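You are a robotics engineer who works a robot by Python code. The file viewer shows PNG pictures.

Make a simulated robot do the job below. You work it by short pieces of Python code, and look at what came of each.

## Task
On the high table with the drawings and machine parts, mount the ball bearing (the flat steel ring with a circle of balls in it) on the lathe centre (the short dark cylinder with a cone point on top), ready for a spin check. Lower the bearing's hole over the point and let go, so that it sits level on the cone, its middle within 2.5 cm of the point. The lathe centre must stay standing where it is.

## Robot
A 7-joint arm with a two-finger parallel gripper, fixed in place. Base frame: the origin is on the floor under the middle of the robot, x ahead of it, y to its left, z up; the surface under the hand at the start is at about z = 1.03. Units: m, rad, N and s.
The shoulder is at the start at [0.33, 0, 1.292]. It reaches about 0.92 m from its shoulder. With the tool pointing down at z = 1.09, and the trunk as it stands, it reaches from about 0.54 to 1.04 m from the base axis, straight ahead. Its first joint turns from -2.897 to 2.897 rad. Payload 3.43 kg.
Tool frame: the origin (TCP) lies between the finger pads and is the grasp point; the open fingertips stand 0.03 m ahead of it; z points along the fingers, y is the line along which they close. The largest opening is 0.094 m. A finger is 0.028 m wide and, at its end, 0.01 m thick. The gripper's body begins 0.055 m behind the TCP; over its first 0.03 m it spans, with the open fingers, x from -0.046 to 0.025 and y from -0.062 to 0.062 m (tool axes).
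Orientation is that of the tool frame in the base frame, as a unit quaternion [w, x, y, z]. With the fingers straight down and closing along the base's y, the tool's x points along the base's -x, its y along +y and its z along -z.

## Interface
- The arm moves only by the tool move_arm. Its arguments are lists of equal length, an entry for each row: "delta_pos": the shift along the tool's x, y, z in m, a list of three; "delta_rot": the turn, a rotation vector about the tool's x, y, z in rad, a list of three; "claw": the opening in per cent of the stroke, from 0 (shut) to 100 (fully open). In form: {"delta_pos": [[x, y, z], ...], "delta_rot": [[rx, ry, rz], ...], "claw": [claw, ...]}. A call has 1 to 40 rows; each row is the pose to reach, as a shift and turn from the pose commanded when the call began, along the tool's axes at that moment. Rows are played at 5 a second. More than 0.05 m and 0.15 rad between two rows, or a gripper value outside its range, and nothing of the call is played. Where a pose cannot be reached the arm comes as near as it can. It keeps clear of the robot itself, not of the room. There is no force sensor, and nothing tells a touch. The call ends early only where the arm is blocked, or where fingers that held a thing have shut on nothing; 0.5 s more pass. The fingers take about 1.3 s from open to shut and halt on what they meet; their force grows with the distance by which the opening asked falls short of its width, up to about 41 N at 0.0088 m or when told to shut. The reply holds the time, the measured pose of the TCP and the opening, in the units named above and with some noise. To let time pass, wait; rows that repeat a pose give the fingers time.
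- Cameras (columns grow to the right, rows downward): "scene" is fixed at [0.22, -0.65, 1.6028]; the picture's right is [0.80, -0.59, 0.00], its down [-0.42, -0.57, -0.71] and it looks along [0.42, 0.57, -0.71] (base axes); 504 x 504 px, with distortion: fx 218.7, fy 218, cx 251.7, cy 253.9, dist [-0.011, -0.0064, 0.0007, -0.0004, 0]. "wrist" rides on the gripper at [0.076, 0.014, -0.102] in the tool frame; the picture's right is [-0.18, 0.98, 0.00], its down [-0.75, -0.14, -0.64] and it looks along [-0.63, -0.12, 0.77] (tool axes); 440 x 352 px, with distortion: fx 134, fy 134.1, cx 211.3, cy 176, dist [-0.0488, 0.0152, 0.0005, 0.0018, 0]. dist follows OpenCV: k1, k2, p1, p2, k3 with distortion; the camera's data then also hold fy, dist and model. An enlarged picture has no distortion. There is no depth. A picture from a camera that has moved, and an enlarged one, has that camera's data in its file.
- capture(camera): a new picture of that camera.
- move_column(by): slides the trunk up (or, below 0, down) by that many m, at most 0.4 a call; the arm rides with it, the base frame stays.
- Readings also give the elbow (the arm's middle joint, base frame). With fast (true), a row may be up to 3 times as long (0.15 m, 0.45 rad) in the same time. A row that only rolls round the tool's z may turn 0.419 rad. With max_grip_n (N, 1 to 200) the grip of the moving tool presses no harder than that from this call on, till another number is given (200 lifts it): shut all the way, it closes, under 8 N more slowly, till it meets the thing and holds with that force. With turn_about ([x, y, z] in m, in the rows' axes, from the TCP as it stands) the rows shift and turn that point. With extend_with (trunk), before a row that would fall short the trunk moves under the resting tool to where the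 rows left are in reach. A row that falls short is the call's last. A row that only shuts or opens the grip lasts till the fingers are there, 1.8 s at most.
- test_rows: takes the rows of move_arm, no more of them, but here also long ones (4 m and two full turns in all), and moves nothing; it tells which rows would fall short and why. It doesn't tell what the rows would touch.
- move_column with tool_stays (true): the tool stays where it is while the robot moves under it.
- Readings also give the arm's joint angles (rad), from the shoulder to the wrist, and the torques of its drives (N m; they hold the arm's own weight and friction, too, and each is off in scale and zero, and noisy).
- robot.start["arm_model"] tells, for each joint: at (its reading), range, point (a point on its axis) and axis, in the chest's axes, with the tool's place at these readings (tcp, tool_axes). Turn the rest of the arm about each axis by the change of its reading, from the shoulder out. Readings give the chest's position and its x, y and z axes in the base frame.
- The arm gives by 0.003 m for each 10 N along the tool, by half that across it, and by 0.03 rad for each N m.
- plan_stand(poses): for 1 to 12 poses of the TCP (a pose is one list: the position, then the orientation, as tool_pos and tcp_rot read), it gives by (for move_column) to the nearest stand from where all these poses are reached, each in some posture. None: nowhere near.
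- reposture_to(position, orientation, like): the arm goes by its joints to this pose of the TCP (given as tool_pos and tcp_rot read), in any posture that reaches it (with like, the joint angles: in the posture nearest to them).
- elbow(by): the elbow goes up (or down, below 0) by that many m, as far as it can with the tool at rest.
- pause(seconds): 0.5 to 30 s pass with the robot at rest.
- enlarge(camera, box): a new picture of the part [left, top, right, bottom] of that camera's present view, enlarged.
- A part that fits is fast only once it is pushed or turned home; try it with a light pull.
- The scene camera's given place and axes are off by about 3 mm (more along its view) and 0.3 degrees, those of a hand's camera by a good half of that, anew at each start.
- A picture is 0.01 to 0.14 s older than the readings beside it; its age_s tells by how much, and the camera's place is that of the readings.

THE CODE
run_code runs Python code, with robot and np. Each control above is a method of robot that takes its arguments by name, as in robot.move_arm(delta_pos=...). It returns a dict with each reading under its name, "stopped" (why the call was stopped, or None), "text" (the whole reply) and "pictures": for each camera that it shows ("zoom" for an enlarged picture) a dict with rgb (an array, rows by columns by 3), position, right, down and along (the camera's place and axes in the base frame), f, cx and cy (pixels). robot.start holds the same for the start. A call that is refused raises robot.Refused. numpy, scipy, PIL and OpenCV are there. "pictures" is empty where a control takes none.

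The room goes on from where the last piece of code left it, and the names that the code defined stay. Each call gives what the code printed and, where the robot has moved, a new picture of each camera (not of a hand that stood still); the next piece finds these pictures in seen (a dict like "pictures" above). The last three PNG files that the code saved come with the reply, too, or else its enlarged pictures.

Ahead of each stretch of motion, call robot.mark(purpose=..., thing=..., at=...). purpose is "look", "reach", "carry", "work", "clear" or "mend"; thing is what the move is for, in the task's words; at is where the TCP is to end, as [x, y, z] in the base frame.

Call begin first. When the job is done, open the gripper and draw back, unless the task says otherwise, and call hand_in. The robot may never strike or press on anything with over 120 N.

Request:
begin()

```text
The code runs in /workdir/runs/start0.
t: 0.0
tool_pos: [0.5326, -0.382, 1.2559]
tcp_rot: [-0.001, 0.0, 1.0, 0.0]
width: 0.0942
joint angles: [0.133, 1.782, 1.197, 2.126, 1.189, 1.765, 0.806]
joint torques: [-0.55, 17.01, -7.27, -3.44, 1.01, -0.02, 0.05]
elbow: [0.6835, -0.0823, 1.3846]
trunk travel left (down, up): [-0.487, 0.123]
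chest position: [0.3303, -0.0014, 1.2913]
chest axes: [[1.0, -0.0002, -0.0002], [0.0002, 1.0, 0.0], [0.0002, 0.0, 1.0]]
at 0 s; pictures: scene, wrist
```

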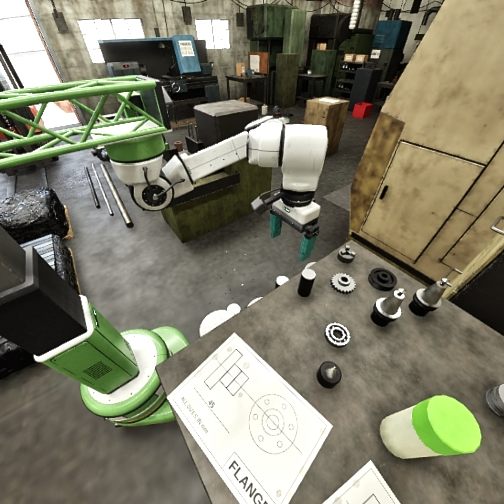

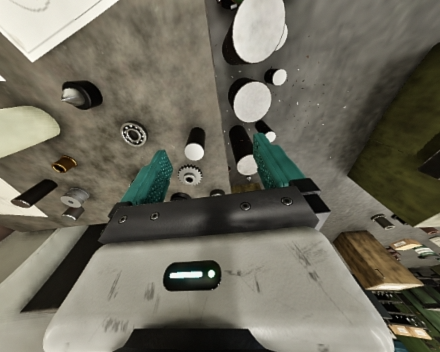

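```python
print(robot.start.keys())
for k,v in robot.start.items():
    if k!='pictures': print(k,v)
for c,p in robot.start['pictures'].items():
    print(c,{k:v for k,v in p.items() if k!='rgb'})
from PIL import Image
def info(p): return {k:v for k,v in p.items() if k!='rgb'}
Z={}
def zoom(name,cam,box):
    r=robot.enlarge(camera=cam,box=box)
    p=r['pictures']['zoom']; Z[name]=p
    Image.fromarray(p['rgb']).save(name+'.png')
    print(name,p['rgb'].shape,info(p))
    return p
zoom('s1','scene',[292,312,376,396])
zoom('w1','wrist',[50,60,160,160])
zoom('s0','scene',[270,230,470,430])
```

```text
dict_keys(['stopped', 'text', 't', 'tool_pos', 'tcp_rot', 'width', 'joint angles', 'joint torques', 'elbow', 'trunk travel left (down, up)', 'chest position', 'chest axes', 'pictures', 'arm_model'])
stopped None
text t: 0.0
tool_pos: [0.5326, -0.382, 1.2559]
tcp_rot: [-0.001, 0.0, 1.0, 0.0]
width: 0.0942
joint angles: [0.133, 1.782, 1.197, 2.126, 1.189, 1.765, 0.806]
joint torques: [-0.55, 17.01, -7.27, -3.44, 1.01, -0.02, 0.05]
elbow: [0.6835, -0.0823, 1.3846]
trunk travel left (down, up): [-0.487, 0.123]
chest position: [0.3303, -0.0014, 1.2913]
chest axes: [[1.0, -0.0002, -0.0002], [0.0002, 1.0, 0.0], [0.0002, 0.0, 1.0]]
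t 0.0
tool_pos [0.5326, -0.382, 1.2559]
tcp_rot [-0.001, 0.0, 1.0, 0.0]
width 0.0942
joint angles [0.133, 1.782, 1.197, 2.126, 1.189, 1.765, 0.806]
joint torques [-0.55, 17.01, -7.27, -3.44, 1.01, -0.02, 0.05]
elbow [0.6835, -0.0823, 1.3846]
trunk travel left (down, up) [-0.487, 0.123]
chest position [0.3303, -0.0014, 1.2913]
chest axes [[1.0, -0.0002, -0.0002], [0.0002, 1.0, 0.0], [0.0002, 0.0, 1.0]]
arm_model {'at': [0.1323, 1.78216, 1.19817, 2.12564, 1.18874, 1.76418, 0.80634], 'range': [[-2.86234, 2.86234], [-1.15192, 2.16421], [-2.56563, 2.56563], [0.03491, 2.56563], [-2.86234, 2.86234], [-2.00713, 2.00713], [-3.00197, 3.00197]], 'point': [[-0.0003, 0.0001, 0.1003], [-0.0002, 0.0001, 0.0003], [0.1076, -0.0143, 0.0236], [0.3519, -0.082, 0.0915], [0.3073, -0.1788, 0.1255], [0.202, -0.3819, 0.1685], [0.202, -0.3819, 0.0985]], 'axis': [[0.0002, 0.0, -1.0], [-0.1319, -0.9913, 0.0], [0.9692, -0.129, 0.21], [0.1458, -0.3868, -0.9106], [-0.6794, -0.7082, 0.192], [0.7217, -0.6922, 0.0002], [0.0003, 0.0, -1.0]], 'slides': [False, False, False, False, False, False, False], 'tcp': [0.202, -0.3819, -0.0365], 'tool_axes': [[-1.0, 0.0001, -0.0003], [0.0001, 1.0, 0.0], [0.0003, 0.0, -1.0]]}
scene {'position': array([ 0.22  , -0.65  ,  1.6028]), 'right': array([ 0.8046, -0.5938,  0.    ]), 'down': array([-0.4197, -0.5688, -0.7073]), 'along': array([ 0.42  ,  0.5692, -0.7069]), 'f': 218.7, 'cx': 251.7, 'cy': 253.9, 'fy': 218.0, 'dist': array([-0.011 , -0.0064,  0.0007, -0.0004,  0.    ]), 'model': 'radial', 'age_s': 0.066}
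wrist {'position': array([ 0.4556, -0.3677,  1.356 ]), 'right': array([1.851e-01, 9.828e-01, 1.000e-04]), 'down': array([ 0.754 , -0.1421,  0.6412]), 'along': array([ 0.6303, -0.1186, -0.7673]), 'f': 134.0, 'cx': 211.3, 'cy': 176.0, 'fy': 134.1, 'dist': array([-0.0488,  0.0152,  0.0005,  0.0018,  0.    ]), 'model': 'radial', 'age_s': 0.054}
s1 (504, 504, 3) {'position': array([ 0.22  , -0.65  ,  1.6028]), 'right': array([ 0.8046, -0.5938,  0.    ]), 'down': array([-0.4197, -0.5688, -0.7073]), 'along': array([ 0.42  ,  0.5692, -0.7069]), 'f': 1283.8, 'cx': -235.9, 'cy': -342.4, 'age_s': 0.066}
w1 (351, 440, 3) {'position': array([ 0.4556, -0.3677,  1.356 ]), 'right': array([1.851e-01, 9.828e-01, 1.000e-04]), 'down': array([ 0.754 , -0.1421,  0.6412]), 'along': array([ 0.6303, -0.1186, -0.7673]), 'f': 447.1, 'cx': 588.2, 'cy': 404.3, 'age_s': 0.054}
s0 (504, 504, 3) {'position': array([ 0.22  , -0.65  ,  1.6028]), 'right': array([ 0.8046, -0.5938,  0.    ]), 'down': array([-0.4197, -0.5688, -0.7073]), 'along': array([ 0.42  ,  0.5692, -0.7069]), 'f': 526.7, 'cx': -44.1, 'cy': 60.3, 'age_s': 0.066}
at 0 s; pictures: s1.png, w1.png, s0.png
```

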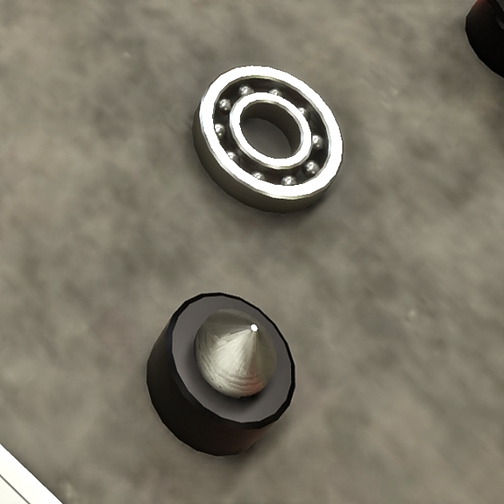

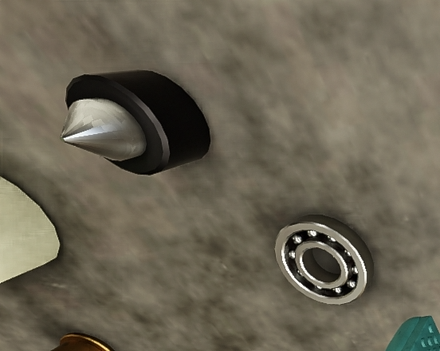

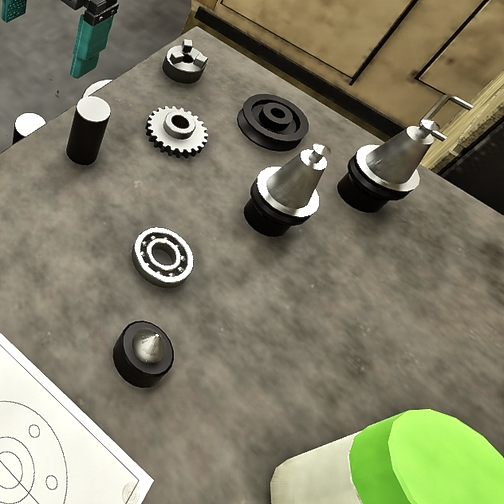

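```python
def ray(p,u,v):
    d=p['along']+p['right']*(u-p['cx'])/p['f']+p['down']*(v-p['cy'])/p.get('fy',p['f'])
    return np.array(p['position']),d/np.linalg.norm(d)
def tri(*rs):
    A=np.zeros((3,3));b=np.zeros(3)
    for o,d in rs:
        M=np.eye(3)-np.outer(d,d);A+=M;b+=M@o
    x=np.linalg.solve(A,b)
    return x,[np.linalg.norm(np.cross(x-o,d)) for o,d in rs]
def onz(p,u,v,z):
    o,d=ray(p,u,v);return o+d*(z-o[2])/d[2]
def proj(p,X):
    X=np.atleast_2d(X)-p['position']
    z=X@p['along']
    return np.c_[p['cx']+p['f']*(X@p['right'])/z,p['cy']+p.get('fy',p['f'])*(X@p['down'])/z]
print('tip',tri(ray(Z['s1'],254,327),ray(Z['w1'],62,137)))
print('bearing',tri(ray(Z['s1'],270.5,132),ray(Z['w1'],320,263)))
zoom('w2','wrist',[108,110,162,156])
zoom('w3','wrist',[54,72,110,118])
zoom('s2','scene',[317,314,359,356])
```

```text
tip (array([ 0.45029249, -0.62745882,  1.10760297]), [np.float64(0.003594706254230501), np.float64(0.0035947062542305203)])
bearing (array([ 0.54727223, -0.57803141,  1.05179791]), [np.float64(0.0036943988750428804), np.float64(0.003694398875042993)])
w2 (351, 440, 3) {'position': array([ 0.4556, -0.3677,  1.356 ]), 'right': array([1.851e-01, 9.828e-01, 1.000e-04]), 'down': array([ 0.754 , -0.1421,  0.6412]), 'along': array([ 0.6303, -0.1186, -0.7673]), 'f': 974.2, 'cx': 790.8, 'cy': 497.1, 'age_s': 0.054}
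w3 (351, 440, 3) {'position': array([ 0.4556, -0.3677,  1.356 ]), 'right': array([1.851e-01, 9.828e-01, 1.000e-04]), 'down': array([ 0.754 , -0.1421,  0.6412]), 'along': array([ 0.6303, -0.1186, -0.7673]), 'f': 964.2, 'cx': 1190.8, 'cy': 782.3, 'age_s': 0.054}
s2 (504, 504, 3) {'position': array([ 0.22  , -0.65  ,  1.6028]), 'right': array([ 0.8046, -0.5938,  0.    ]), 'down': array([-0.4197, -0.5688, -0.7073]), 'along': array([ 0.42  ,  0.5692, -0.7069]), 'f': 2587.1, 'cx': -774.0, 'cy': -714.8, 'age_s': 0.066}
at 0 s; pictures: w2.png, w3.png, s2.png
```

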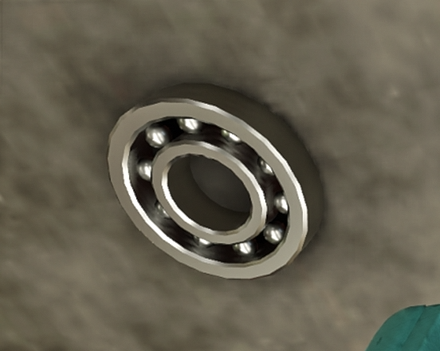

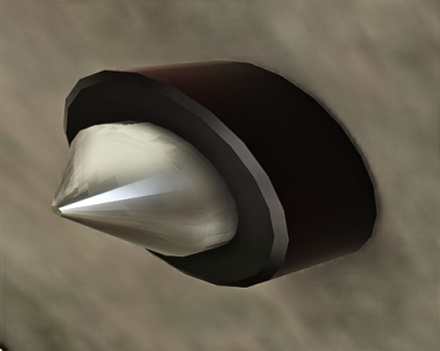

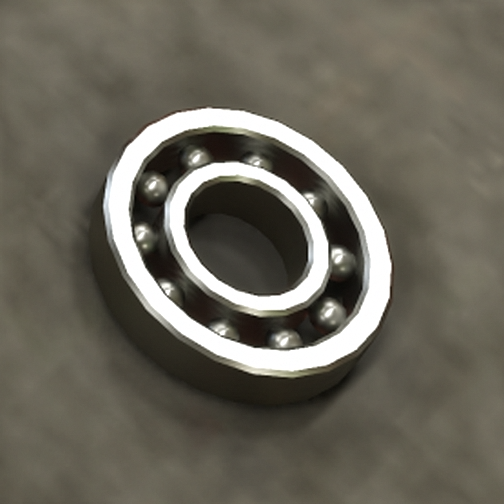

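```python
import cv2
from scipy.optimize import least_squares
from scipy.spatial.transform import Rotation as Rot
def circ(p,pts,z):
    P=np.array([onz(p,u,v,z) for u,v in pts])[:,:2]
    s=least_squares(lambda q:np.linalg.norm(P-q[:2],axis=1)-q[2],np.r_[P.mean(0),0.03],loss='soft_l1',f_scale=0.0005)
    return s.x,np.std(s.fun)
g=Z['s2']['rgb'].min(2)
m=(g>215).astype(np.uint8)
cs,h=cv2.findContours(m,cv2.RETR_LIST,cv2.CHAIN_APPROX_NONE)
for c in sorted(cs,key=len)[::-1][:4]:
    for z in (1.04,1.05): print(len(c),z,circ(Z['s2'],c[:,0,:],z))
wo=[(107,140),(114,120),(135,105),(162,100),(192,102),(225,112),(258,136),(285,166),(302,198),(307,228),(298,256),(275,273),(245,279),(210,274),(175,257),(142,229),(117,196),(108,168)]
for z in (1.04,1.05): print(z,circ(Z['w2'],wo,z))
zoom('s3','scene',[307,353,349,395])
zoom('s4','scene',[250,190,330,270])
zoom('w4','wrist',[0,0,440,352])
```

```text
786 1.04 (array([ 0.5600523 , -0.576632  ,  0.03034662]), np.float64(0.00019749367560455697))
786 1.05 (array([ 0.55400992, -0.57793531,  0.02980763]), np.float64(0.00019396132172325238))
658 1.04 (array([ 0.56009566, -0.57664681,  0.02630078]), np.float64(0.00011099215400082668))
658 1.05 (array([ 0.55405275, -0.57795018,  0.02583347]), np.float64(0.00010901998589668563))
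456 1.04 (array([ 0.56003293, -0.57662027,  0.01711261]), np.float64(0.00021971021582852676))
456 1.05 (array([ 0.55399079, -0.57792359,  0.01680885]), np.float64(0.00021575574271575712))
355 1.04 (array([ 0.56007212, -0.57663168,  0.01430563]), np.float64(0.00010557239234204958))
355 1.05 (array([ 0.5540296 , -0.57793526,  0.01405144]), np.float64(0.00010369604680795275))
1.04 (array([ 0.54891746, -0.58405071,  0.03112179]), np.float64(0.0005163357608781562))
1.05 (array([ 0.54596277, -0.57720478,  0.03013727]), np.float64(0.0004999056623768226))
s3 (504, 504, 3) {'position': array([ 0.22  , -0.65  ,  1.6028]), 'right': array([ 0.8046, -0.5938,  0.    ]), 'down': array([-0.4197, -0.5688, -0.7073]), 'along': array([ 0.42  ,  0.5692, -0.7069]), 'f': 2565.0, 'cx': -649.5, 'cy': -1169.7, 'age_s': 0.066}
s4 (504, 504, 3) {'position': array([ 0.22  , -0.65  ,  1.6028]), 'right': array([ 0.8046, -0.5938,  0.    ]), 'down': array([-0.4197, -0.5688, -0.7073]), 'along': array([ 0.42  ,  0.5692, -0.7069]), 'f': 1368.8, 'cx': 11.4, 'cy': 402.8, 'age_s': 0.066}
w4 (351, 440, 3) {'position': array([ 0.4556, -0.3677,  1.356 ]), 'right': array([1.851e-01, 9.828e-01, 1.000e-04]), 'down': array([ 0.754 , -0.1421,  0.6412]), 'along': array([ 0.6303, -0.1186, -0.7673]), 'f': 128.6, 'cx': 217.7, 'cy': 175.7, 'age_s': 0.054}
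at 0 s; pictures: s3.png, s4.png, w4.png
```

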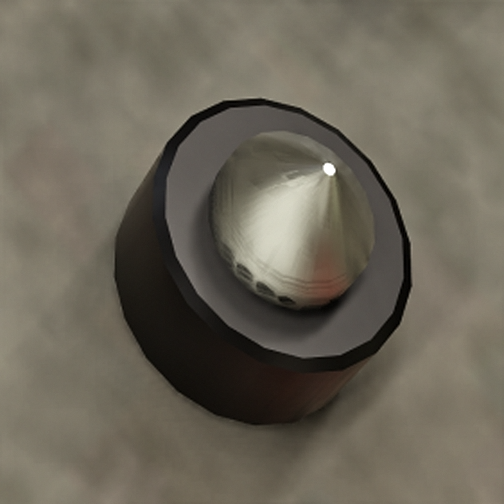

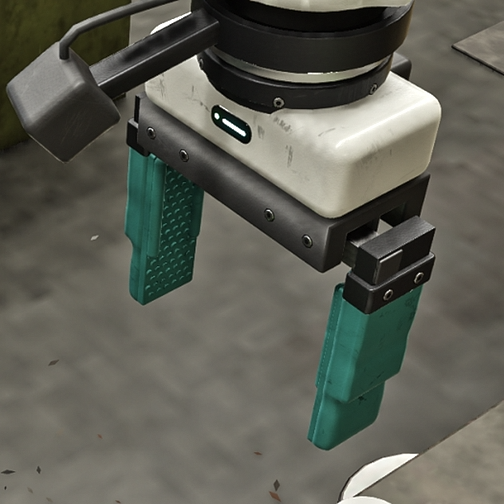

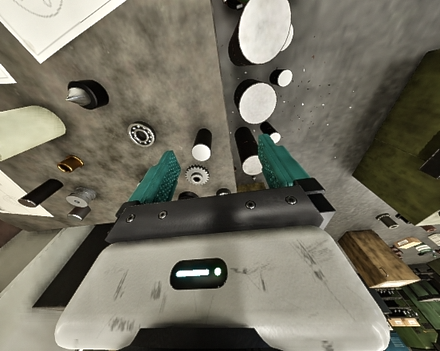

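```python
S=robot.start['pictures']['scene']
print('tip',tri(ray(Z['s3'],329,169),ray(Z['w3'],56,211)))
for n,(u,v) in dict(cyl=(86,150),holder=(268,215),holder2=(362,190)).items():
    print(n,onz(Z['s0'],u,v,1.03))
print('bottle base',onz(S,400,436,1.03))
for z in (1.15,1.18,1.2,1.22): print('cap',onz(S,452,423,z))
print('cyl top',tri(ray(Z['s0'],93,109),ray(Z['w4'],201.5,152)))
def overlay(name,circs,out,scale=2):
    p=Z[name];im=cv2.resize(p['rgb'],None,fx=scale,fy=scale,interpolation=cv2.INTER_CUBIC)
    im=(255*(im/255.)**0.7).astype(np.uint8)
    a=np.linspace(0,2*np.pi,90)
    for (x,y,z,r) in circs:
        uv=(proj(p,np.c_[x+r*np.cos(a),y+r*np.sin(a),z+0*a])+0.5)*scale-0.5
        cv2.polylines(im,[np.round(uv*16).astype(np.int32)],True,(255,0,0),1,cv2.LINE_AA,4)
    Image.fromarray(im).save(out)
t=onz(Z['s3'],329,169,1.107);print(t)
overlay('s3',[(t[0],t[1],1.107,0.001),(t[0],t[1],1.079,0.017),(t[0],t[1],1.069,0.028),(t[0],t[1],1.033,0.028)],'o1.png')
t=onz(Z['w3'],56,211,1.107);print(t)
overlay('w3',[(t[0],t[1],1.107,0.001),(t[0],t[1],1.079,0.017),(t[0],t[1],1.069,0.028),(t[0],t[1],1.033,0.028)],'o2.png')
overlay('s2',[(0.5552,-0.5777,1.048,0.031),(0.5552,-0.5777,1.033,0.031),(0.5552,-0.5777,1.048,0.013),(0.5552,-0.5777,1.033,0.013)],'o3.png')
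print(robot.plan_stand(poses=[[0.55,-0.578,1.062,0,0,1,0],[0.55,-0.578,1.17,0,0,1,0],[0.45,-0.627,1.17,0,0,1,0],[0.45,-0.627,1.11,0,0,1,0],[0.45,-0.6,1.26,0,0,1,0]])['text'])
```

```text
tip (array([ 0.45064673, -0.62780589,  1.10770292]), [np.float64(0.0029846453537046335), np.float64(0.0029846453537047033)])
cyl [ 0.59888637 -0.42454039  1.03      ]
holder [ 0.70440692 -0.61851573  1.03      ]
holder2 [ 0.8291704  -0.66866033  1.03      ]
bottle base [ 0.49145986 -0.78620597  1.03      ]
cap [ 0.51981839 -0.79997337  1.15      ]
cap [ 0.49995409 -0.79003697  1.18      ]
cap [ 0.48671123 -0.78341271  1.2       ]
cap [ 0.47346837 -0.77678844  1.22      ]
cyl top (array([ 0.5817378 , -0.42560477,  1.12439879]), [np.float64(0.0034276592489596905), np.float64(0.003427659248959525)])
[ 0.45401758 -0.62889086  1.107     ]
[ 0.44815508 -0.6261967   1.107     ]
by: 0.1
at 0 s; pictures: scene, wrist, o1.png, o2.png, o3.png
```

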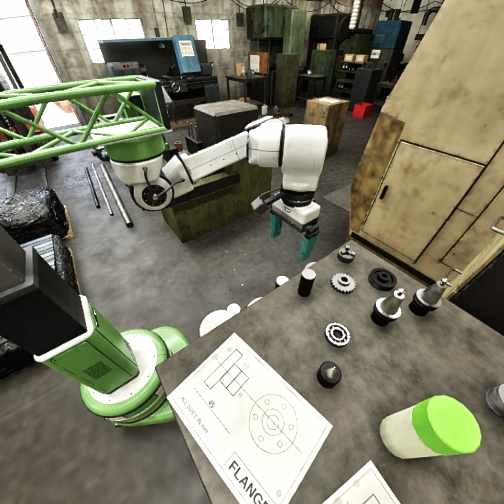

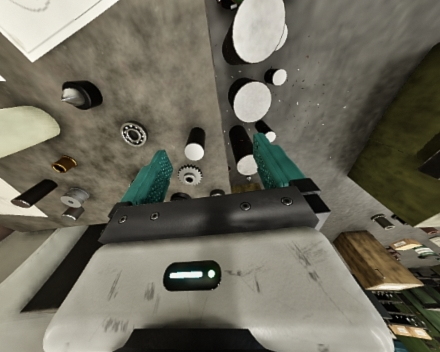

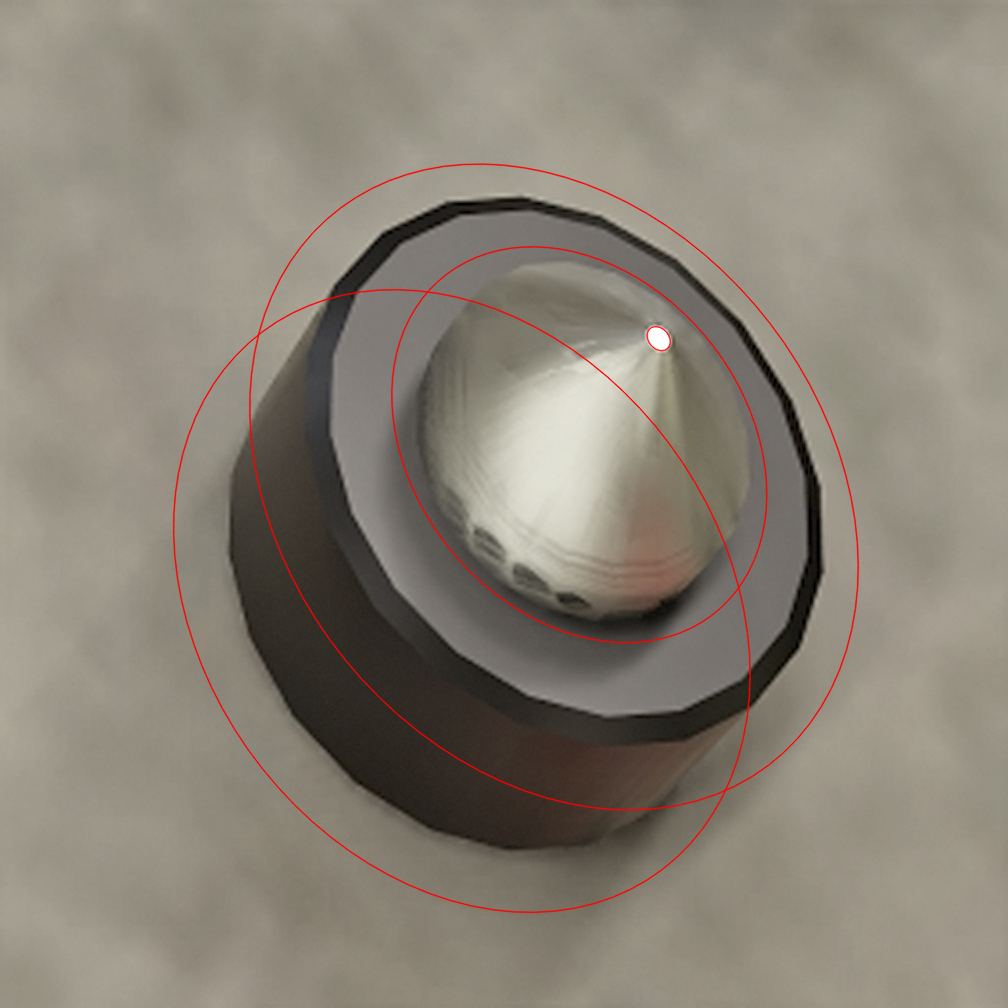

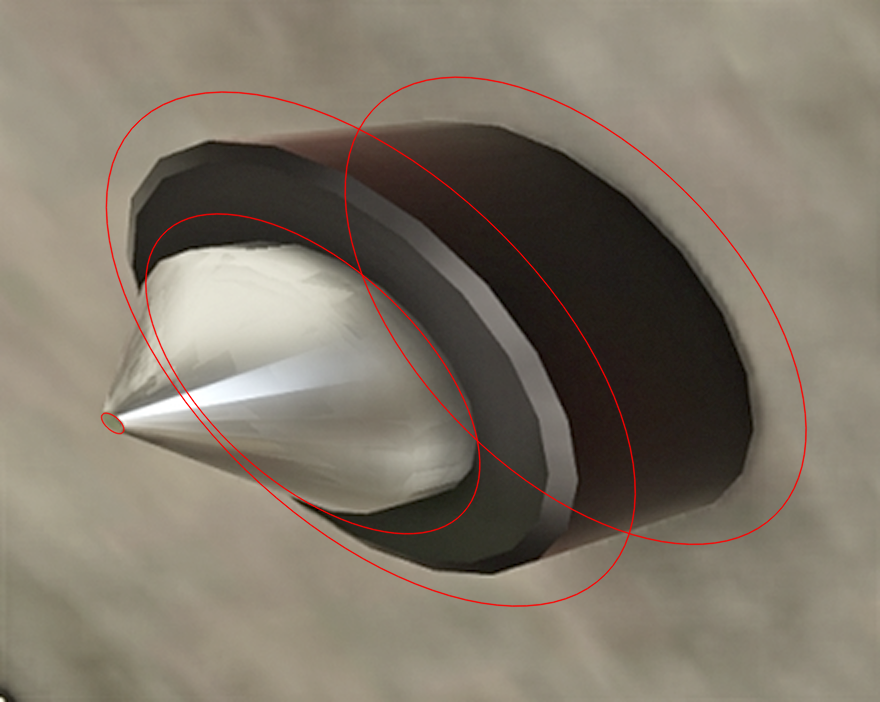

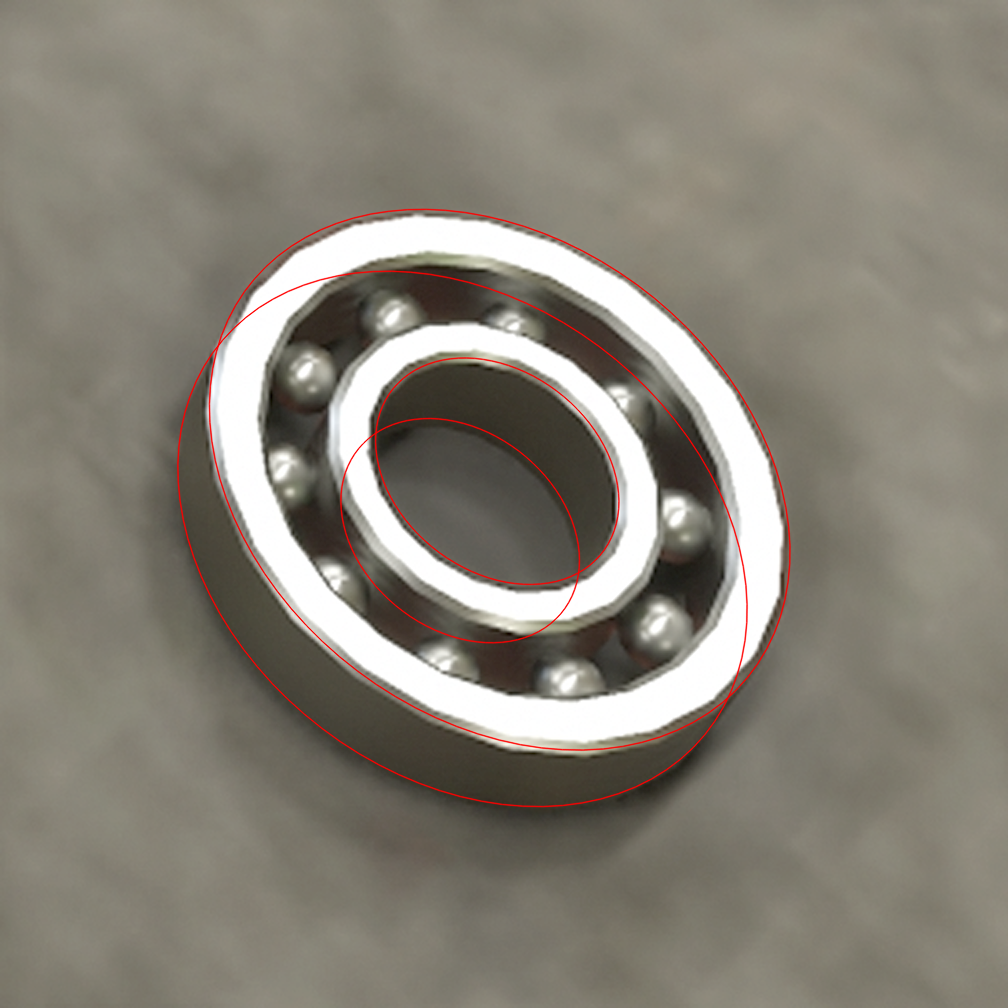

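```python
R0=np.diag([-1.,1,-1])
cmd_p=np.array([0.5325,-0.382,1.2555]); cmd_R=R0.copy()
def Rz(deg): return Rot.from_euler('z',deg,degrees=True).as_matrix()@R0
def rows(ps,Rs,claw):
    if isinstance(Rs,np.ndarray) and Rs.ndim==2: Rs=[Rs]*len(ps)
    if np.isscalar(claw): claw=[claw]*len(ps)
    return dict(delta_pos=[(cmd_R.T@(np.array(p)-cmd_p)).tolist() for p in ps],delta_rot=[Rot.from_matrix(cmd_R.T@R).as_rotvec().tolist() for R in Rs],claw=list(claw))
path=[[0.55,-0.578,1.16],[0.55,-0.578,1.062],[0.55,-0.578,1.16],[0.45,-0.627,1.16],[0.45,-0.627,1.11],[0.45,-0.627,1.2],[0.47,-0.57,1.26]]
for yaw in (0,-20,20,40):
    print(yaw,robot.test_rows(**rows(path,Rz(yaw),100))['text'])
for p in path: print(p,robot.plan_stand(poses=[p+[0,0,1,0]])['text'])
```

```text
0 every row is in reach
-20 every row is in reach
20 every row is in reach
40 every row is in reach
[0.55, -0.578, 1.16] by: 0.0
[0.55, -0.578, 1.062] by: 0.0
[0.55, -0.578, 1.16] by: 0.0
[0.45, -0.627, 1.16] by: 0.0
[0.45, -0.627, 1.11] by: 0.0
[0.45, -0.627, 1.2] by: 0.1
[0.47, -0.57, 1.26] by: 0.1
at 0 s; pictures: scene, wrist
```

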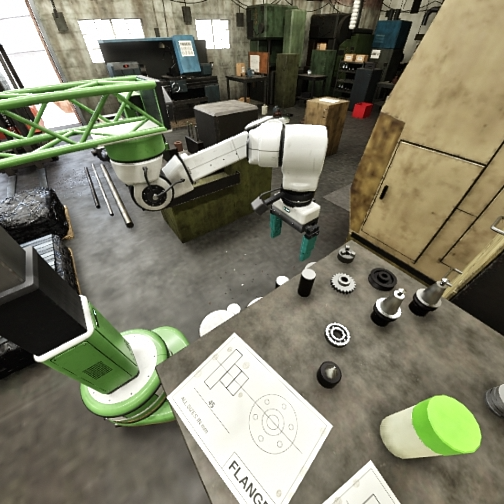

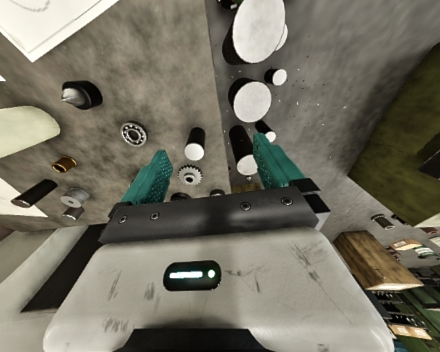

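```python
def ease(n): 
    t=np.arange(1,n+1)/n; return t*t*(3-2*t)
def go(ps,Rs,claw,**kw):
    global cmd_p,cmd_R,last
    r=robot.move_arm(**rows(ps,Rs,claw),**kw)
    cmd_p=np.array(ps[-1],float); cmd_R=Rs if (isinstance(Rs,np.ndarray) and Rs.ndim==2) else Rs[-1]
    last=r; print(r['stopped'],r['text']); return r
P0=cmd_p.copy();P1=np.array([0.548,-0.575,1.25]);P2=np.array([0.549,-0.579,1.125])
s=ease(12)
ps=[(1-t)**2*P0+2*t*(1-t)*P1+t*t*P2 for t in s]
print(np.linalg.norm(np.diff([P0]+ps,axis=0),axis=1).max())
robot.mark(purpose='reach',thing='ball bearing',at=P2.tolist())
go(ps,[Rz(-20*t) for t in s],100)
zoom('w5','wrist',[160,70,270,170])
zoom('s5','scene',[290,260,400,370])
```

```text
0.03280196341635549
None t: 2.8
tool_pos: [0.5479, -0.5787, 1.1239]
tcp_rot: [0.002, 0.175, 0.985, 0.001]
width: 0.0942
joint angles: [0.606, 1.637, 1.552, 1.457, 1.51, 1.6, 1.428]
joint torques: [-1.49, 23.63, -7.86, -0.87, 1.06, -0.06, -0.03]
elbow: [0.6118, -0.2413, 1.3183]
joints allow a turn about the tool's z of: [1.571, -4.363]
trunk travel left (down, up): [-0.487, 0.123]
chest position: [0.3303, -0.0014, 1.2912]
chest axes: [[1.0, 0.0, -0.0002], [0.0, 1.0, 0.0001], [0.0002, -0.0001, 1.0]]
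w5 (351, 440, 3) {'position': array([ 0.48  , -0.5399,  1.2247]), 'right': array([0.5098, 0.8603, 0.0034]), 'down': array([ 0.6564, -0.3915,  0.6448]), 'along': array([ 0.5561, -0.3265, -0.7643]), 'f': 453.9, 'cx': 207.8, 'cy': 370.8, 'age_s': 0.051}
s5 (504, 504, 3) {'position': array([ 0.22  , -0.65  ,  1.6028]), 'right': array([ 0.8046, -0.5938,  0.    ]), 'down': array([-0.4197, -0.5688, -0.7073]), 'along': array([ 0.42  ,  0.5692, -0.7069]), 'f': 985.5, 'cx': -172.7, 'cy': -27.2, 'age_s': 0.064}
at 3 s; pictures: scene, wrist, w5.png, s5.png
```

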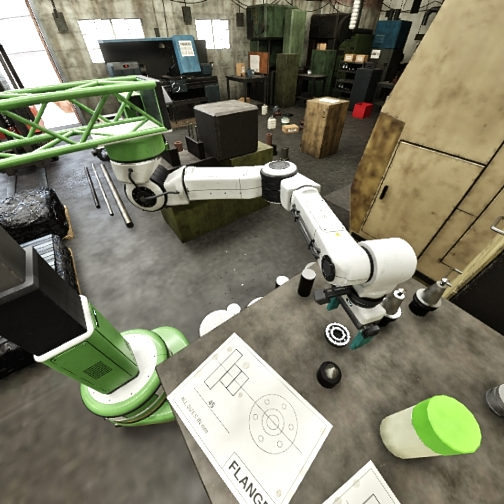

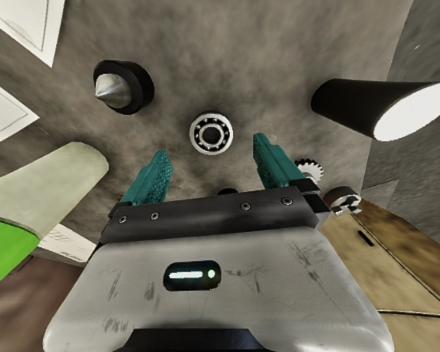

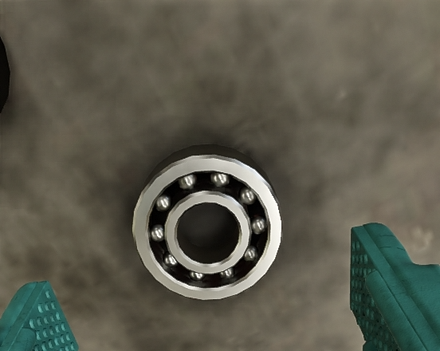

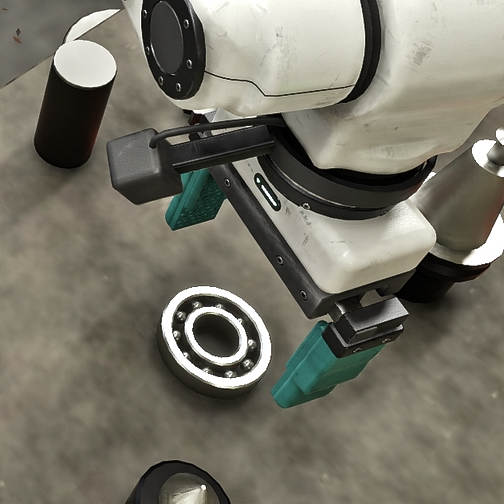

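```python
zoom('w6','wrist',[179,107,243,159])
zoom('w7','wrist',[84,54,164,120])
zoom('w8','wrist',[140,115,290,200])
PP=[];QQ=[]
for i in range(8):
    r=robot.capture(camera='wrist'); PP.append(r['tool_pos']);QQ.append(r['tcp_rot']); print(r['t'],r['tool_pos'],r['tcp_rot'],r['pictures']['wrist']['position'],r['pictures']['wrist']['along'])
```

```text
w6 (351, 440, 3) {'position': array([ 0.48  , -0.5399,  1.2247]), 'right': array([0.5098, 0.8603, 0.0034]), 'down': array([ 0.6564, -0.3915,  0.6448]), 'along': array([ 0.5561, -0.3265, -0.7643]), 'f': 886.4, 'cx': 222.7, 'cy': 463.3, 'age_s': 0.051}
w7 (351, 440, 3) {'position': array([ 0.48  , -0.5399,  1.2247]), 'right': array([0.5098, 0.8603, 0.0034]), 'down': array([ 0.6564, -0.3915,  0.6448]), 'along': array([ 0.5561, -0.3265, -0.7643]), 'f': 666.1, 'cx': 670.9, 'cy': 633.4, 'age_s': 0.051}
w8 (351, 440, 3) {'position': array([ 0.48  , -0.5399,  1.2247]), 'right': array([0.5098, 0.8603, 0.0034]), 'down': array([ 0.6564, -0.3915,  0.6448]), 'along': array([ 0.5561, -0.3265, -0.7643]), 'f': 384.2, 'cx': 209.7, 'cy': 229.9, 'age_s': 0.051}
Traceback (most recent call last):
  File "code7", line 6, in <module>
    r=robot.capture(camera='wrist'); PP.append(r['tool_pos']);QQ.append(r['tcp_rot']); print(r['t'],r['tool_pos'],r['tcp_rot'],r['pictures']['wrist']['position'],r['pictures']['wrist']['along'])
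                                               ~^^^^^^^^^^^^
KeyError: 'tool_pos'
at 3 s; pictures: w6.png, w7.png, w8.png
```

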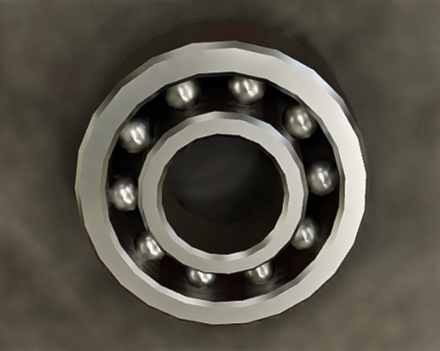

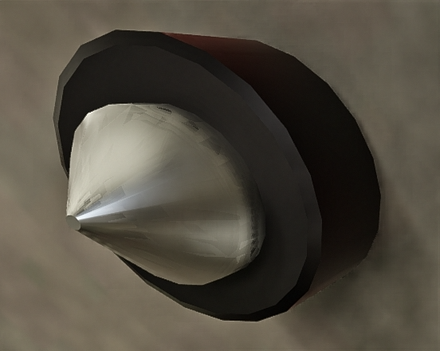

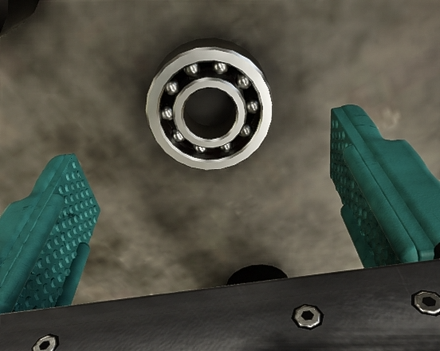

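```python
wo6=[(76,188),(79,150),(93,114),(119,80),(153,55),(192,43),(236,41),(277,50),(313,71),(342,100),(360,135),(367,173),(365,210),(353,247),(330,278),(300,303),(262,319),(222,324),(182,319),(146,304),(114,277),(90,240)]
for z in (1.04,1.045,1.05):
    print(z,'w6',circ(Z['w6'],wo6,z),'w2',circ(Z['w2'],wo,z))
def cen(name,pts,z=1.046):
    c,_=circ(Z[name],pts,z);return proj(Z[name],np.r_[c[:2],z])[0]
b6=cen('w6',wo6);b2=cen('w2',wo);bs=proj(Z['s2'],[0.55402,-0.57793,1.05])[0]
print('bearing ww',tri(ray(Z['w6'],*b6),ray(Z['w2'],*b2)))
print('bearing all',tri(ray(Z['w6'],*b6),ray(Z['w2'],*b2),ray(Z['s2'],*bs)))
print('tip ww',tri(ray(Z['w7'],72.5,223),ray(Z['w3'],56,211)))
print('tip ws',tri(ray(Z['w7'],72.5,223),ray(Z['s3'],329,169)))
def pose(r):
    q=r['tcp_rot'];return np.array(r['tool_pos']),Rot.from_quat(q[1:]+q[:1]).as_matrix()
def fingers(name,r,out,scale=2):
    tp,tR=pose(r);w=r['width']/2
    p=Z[name];im=cv2.resize(p['rgb'],None,fx=scale,fy=scale,interpolation=cv2.INTER_CUBIC)
    for sg in (-1,1):
        for hw in (0.014,0.01):
            X=np.array([[hw,sg*w,0.0],[hw,sg*w,0.03],[-hw,sg*w,0.03],[-hw,sg*w,0]])@tR.T+tp
            uv=(proj(p,X)+0.5)*scale-0.5
            cv2.polylines(im,[np.round(uv*16).astype(np.int32)],False,(255,0,0),1,cv2.LINE_AA,4)
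    Image.fromarray(im).save(out)
fingers('w8',last,'o1.png');fingers('s5',last,'o2.png');fingers('s4',robot.start,'o3.png')
pre=last
```

```text
1.04 w6 (array([ 0.54914832, -0.58030837,  0.03180013]), np.float64(0.00019198435378552716)) w2 (array([ 0.54891746, -0.58405071,  0.03112179]), np.float64(0.0005163357608781562))
1.045 w6 (array([ 0.54727626, -0.57921421,  0.03093897]), np.float64(0.00018678093102313903)) w2 (array([ 0.54744011, -0.58062775,  0.03062954]), np.float64(0.0005081198649656867))
1.05 w6 (array([ 0.54540421, -0.57812007,  0.03007783]), np.float64(0.0001815781095909689)) w2 (array([ 0.54596277, -0.57720478,  0.03013727]), np.float64(0.0004999056623768226))
bearing ww (array([ 0.54644552, -0.5786486 ,  1.04782924]), [np.float64(0.00020709268240172934), np.float64(0.00020709268240176793)])
bearing all (array([ 0.54700957, -0.57744682,  1.05298897]), [np.float64(0.0025510577043635586), np.float64(0.002398432992647019), np.float64(0.004591265848611615)])
tip ww (array([ 0.44820034, -0.62874324,  1.10435555]), [np.float64(0.00018367735373789917), np.float64(0.00018367735373798181)])
tip ws (array([ 0.45106065, -0.62738825,  1.10889714]), [np.float64(0.0024672043403221973), np.float64(0.0024672043403222745)])
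at 3 s; pictures: o1.png, o2.png, o3.png
```

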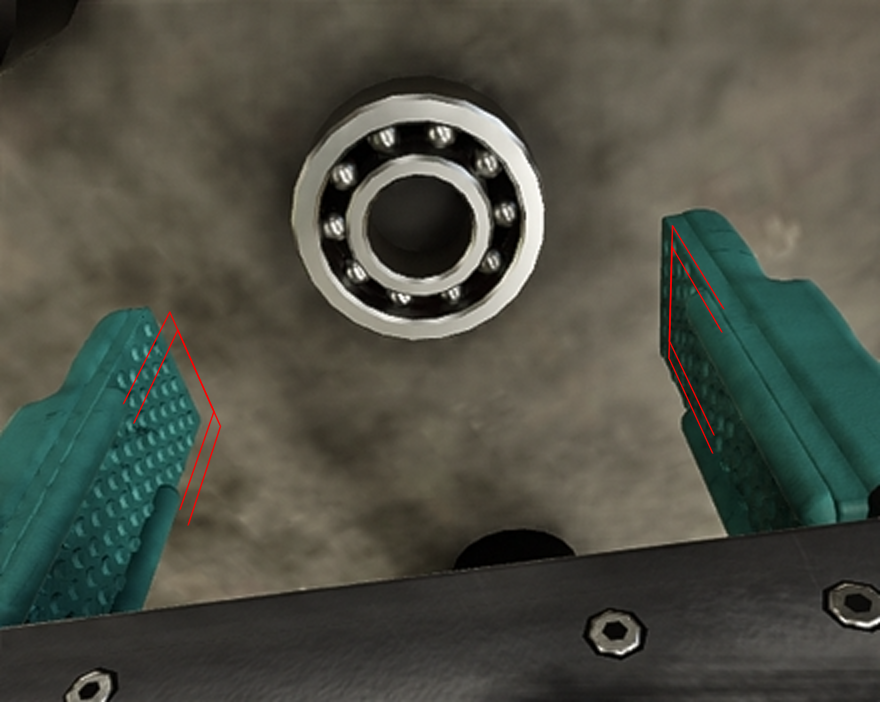

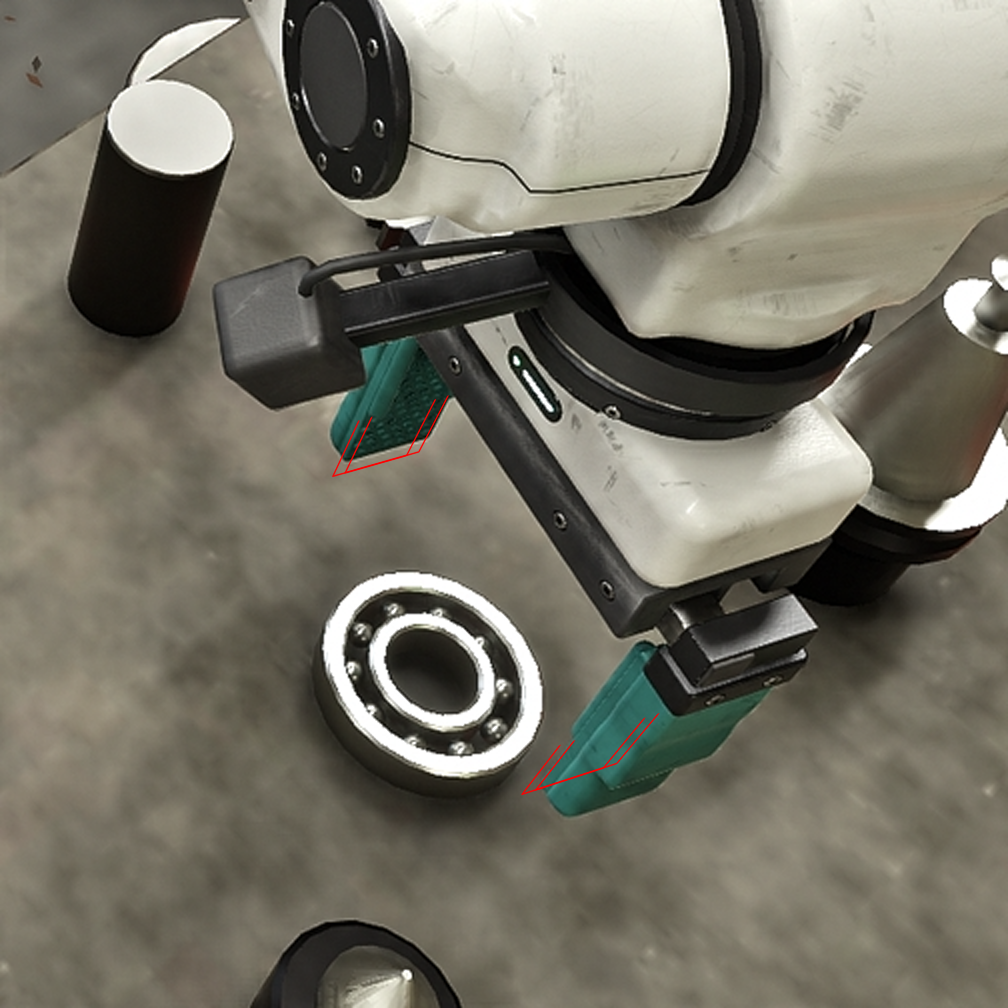

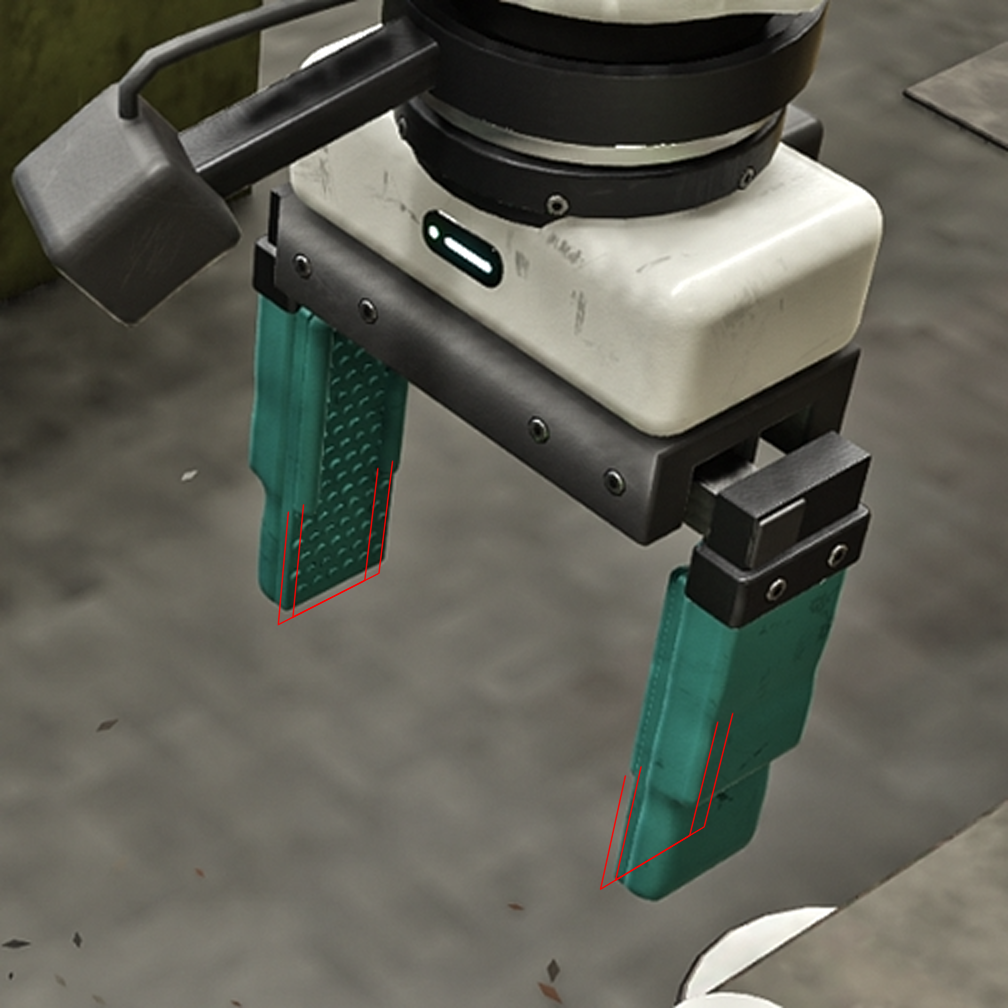

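```python
def h(u,v): return ((u+0.5)/2-0.5,(v+0.5)/2-0.5)
def corr(p,d):
    C=np.c_[p['right'],p['down'],p['along']]
    C2=C@Rot.from_rotvec(d[3:]).as_matrix()
    q=dict(p);q['position']=p['position']+C@d[:3];q['right'],q['down'],q['along']=C2.T;return q
def fpt(r,sx,sy):
    tp,tR=pose(r);return tp+tR@np.array([sx*0.014,sy*r['width']/2,0.03])
known=[('w8',fpt(pre,1,-1),h(152,305),1.5),('w8',fpt(pre,-1,-1),h(202,419),1.5),('w8',fpt(pre,1,1),h(663,213),1.5),('w8',fpt(pre,-1,1),h(659,353),1.5),
('s5',fpt(pre,1,1),h(343,464),1.5),('s5',fpt(pre,-1,1),h(430,440),1.5),('s5',fpt(pre,1,-1),h(538,785),3),
('s4',fpt(robot.start,1,1),h(288,613),1.5),('s4',fpt(robot.start,-1,1),h(386,564),1.5),('s4',fpt(robot.start,1,-1),h(612,880),3)]
unk=[('w6',0,b6,1.5),('w2',0,b2,2.5),('s2',0,bs,2),('w7',1,(72.5,223),2),('w3',1,(56,211),3),('s3',1,(329,169),2)]
def res(x):
    dw,ds,X=x[:6],x[6:12],x[12:].reshape(-1,3)
    o=[dw[:3]/np.array([.0018,.0018,.0025]),dw[3:]/0.003,ds[:3]/np.array([.003,.003,.005]),ds[3:]/0.0052]
    for n,P,uv,s in known: o.append((proj(corr(Z[n],dw if n[0]=='w' else ds),P)[0]-uv)/s)
    for n,i,uv,s in unk: o.append((proj(corr(Z[n],dw if n[0]=='w' else ds),X[i])[0]-uv)/s)
    return np.concatenate(o)
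sol=least_squares(res,np.r_[np.zeros(12),0.547,-0.578,1.047,0.45,-0.628,1.105],x_scale=0.001)
np.set_printoptions(precision=4,suppress=True)
sd=np.sqrt(np.diag(np.linalg.inv(sol.jac.T@sol.jac)))
print(sol.x,sd,sol.fun.round(1),sep='\n')
dw,ds=sol.x[:6],sol.x[6:12];B,T=sol.x[12:15],sol.x[15:18]
for n in ('w7','w2','w3'): Z[n+'c']=corr(Z[n],dw)
lc=[(T[0],T[1],T[2],0.001),(T[0],T[1],T[2]-0.024,0.0145),(T[0],T[1],T[2]-0.036,0.0145),(T[0],T[1],T[2]-0.038,0.0235),(T[0],T[1],T[2]-0.072,0.0235)]
overlay('w7c',lc,'o1.png');overlay('w3c',lc,'o2.png')
overlay('w2c',[(B[0],B[1],B[2],0.0305),(B[0],B[1],B[2]-0.015,0.0305),(B[0],B[1],B[2],0.0127),(B[0],B[1],B[2]-0.015,0.0127)],'o3.png')
```

```text
[ 0.0026  0.0009  0.0023 -0.0016  0.0003 -0.0006 -0.0008  0.0006 -0.0009
 -0.0019 -0.0027  0.0072  0.55   -0.5776  1.0461  0.4513 -0.6286  1.1017]
[0.0004 0.0005 0.0008 0.0024 0.0018 0.002  0.0018 0.0021 0.0016 0.0034
 0.0031 0.0019 0.0007 0.0004 0.0015 0.0005 0.0006 0.001 ]
[ 1.4  0.5  0.9 -0.5  0.1 -0.2 -0.3  0.2 -0.2 -0.4 -0.5  1.4 -0.2 -0.6
  0.9  0.3 -0.5  0.7 -0.  -0.8  0.2  0.2 -0.2 -0.1 -0.5 -0.8 -0.1  0.4
  0.6 -0.5 -0.  -0.7  0.5  0.3 -0.6  0.1 -0.5  0.5  0.  -0.3  0.   0.3
  0.2  0. ]
at 3 s; pictures: o1.png, o2.png, o3.png
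```

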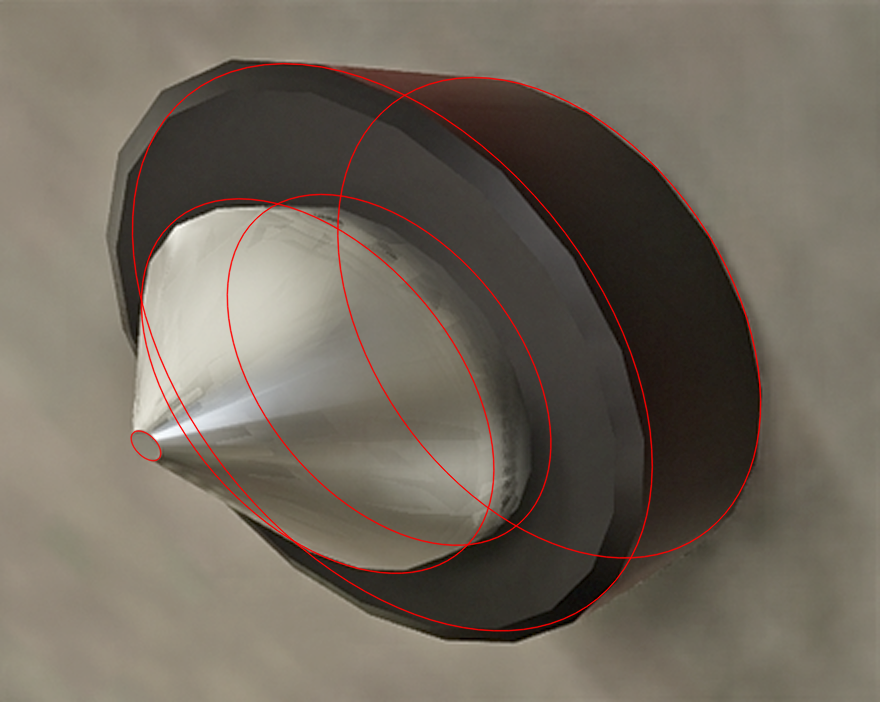

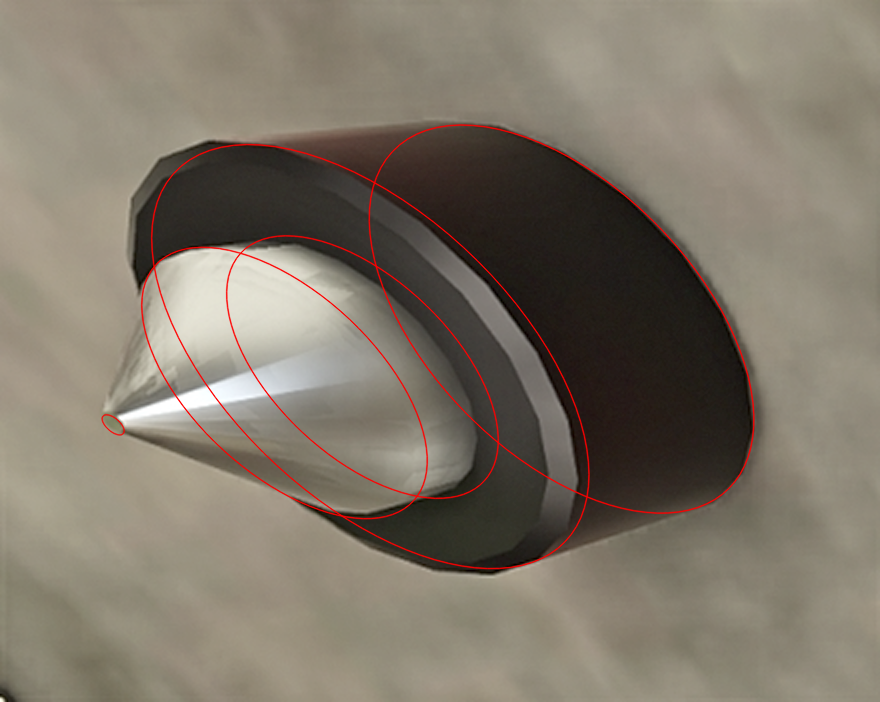

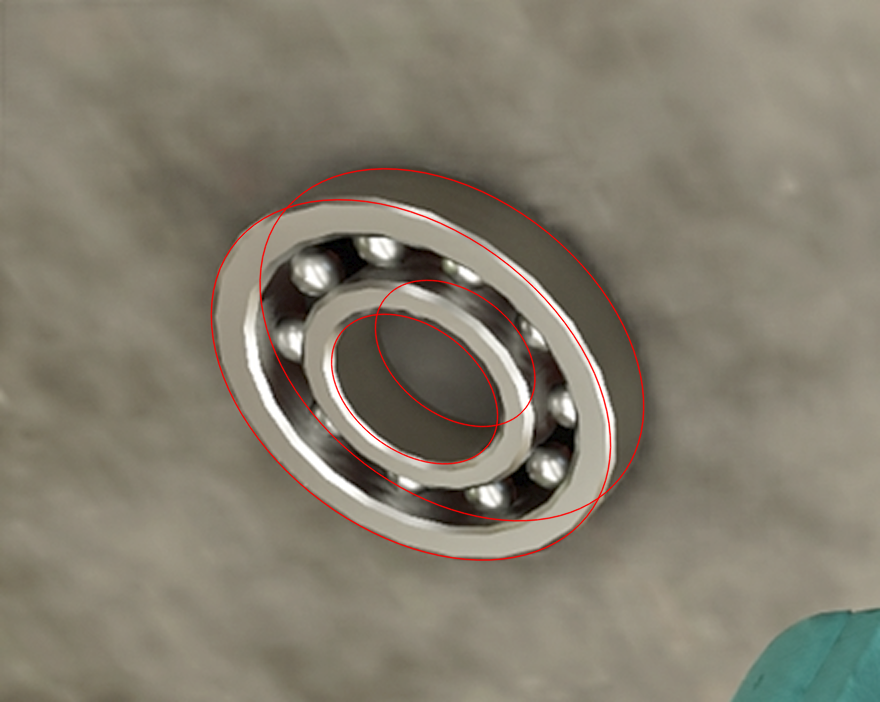

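```python
G=np.array([0.5509,-0.5779,1.0642]);P0=cmd_p.copy()
robot.mark(purpose='reach',thing='ball bearing',at=G.tolist())
s=ease(7)
ps=[P0+(G-P0)*t for t in s]+[G]
cl=[100-18*t for t in s]+[0]
go(ps,Rz(-20),cl,max_grip_n=30)
grasp=last
zoom('w9','wrist',[160,115,275,205])
zoom('s6','scene',[305,295,375,365])
```

```text
None t: 6.8
tool_pos: [0.5525, -0.5775, 1.063]
tcp_rot: [-0.001, 0.173, 0.985, -0.001]
width: 0.0002
joint angles: [0.597, 1.555, 1.618, 1.463, 1.58, 1.52, 1.431]
joint torques: [-1.25, 23.51, -7.79, -0.23, 1.09, -0.08, 0.0]
elbow: [0.6151, -0.2404, 1.2834]
joints allow a turn about the tool's z of: [1.571, -4.363]
trunk travel left (down, up): [-0.487, 0.123]
chest position: [0.3303, -0.0014, 1.2912]
chest axes: [[1.0, 0.0, -0.0002], [0.0, 1.0, 0.0001], [0.0002, -0.0001, 1.0]]
w9 (351, 440, 3) {'position': array([ 0.4838, -0.5369,  1.1641]), 'right': array([ 0.5106,  0.8598, -0.0007]), 'down': array([ 0.6594, -0.391 ,  0.6421]), 'along': array([ 0.5518, -0.3284, -0.7667]), 'f': 503.8, 'cx': 196.7, 'cy': 237.0, 'age_s': 0.024}
s6 (504, 504, 3) {'position': array([ 0.22  , -0.65  ,  1.6028]), 'right': array([ 0.8046, -0.5938,  0.    ]), 'down': array([-0.4197, -0.5688, -0.7073]), 'along': array([ 0.42  ,  0.5692, -0.7069]), 'f': 1550.9, 'cx': -378.4, 'cy': -292.5, 'age_s': 0.07}
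at 7 s; pictures: scene, wrist, w9.png, s6.png
```

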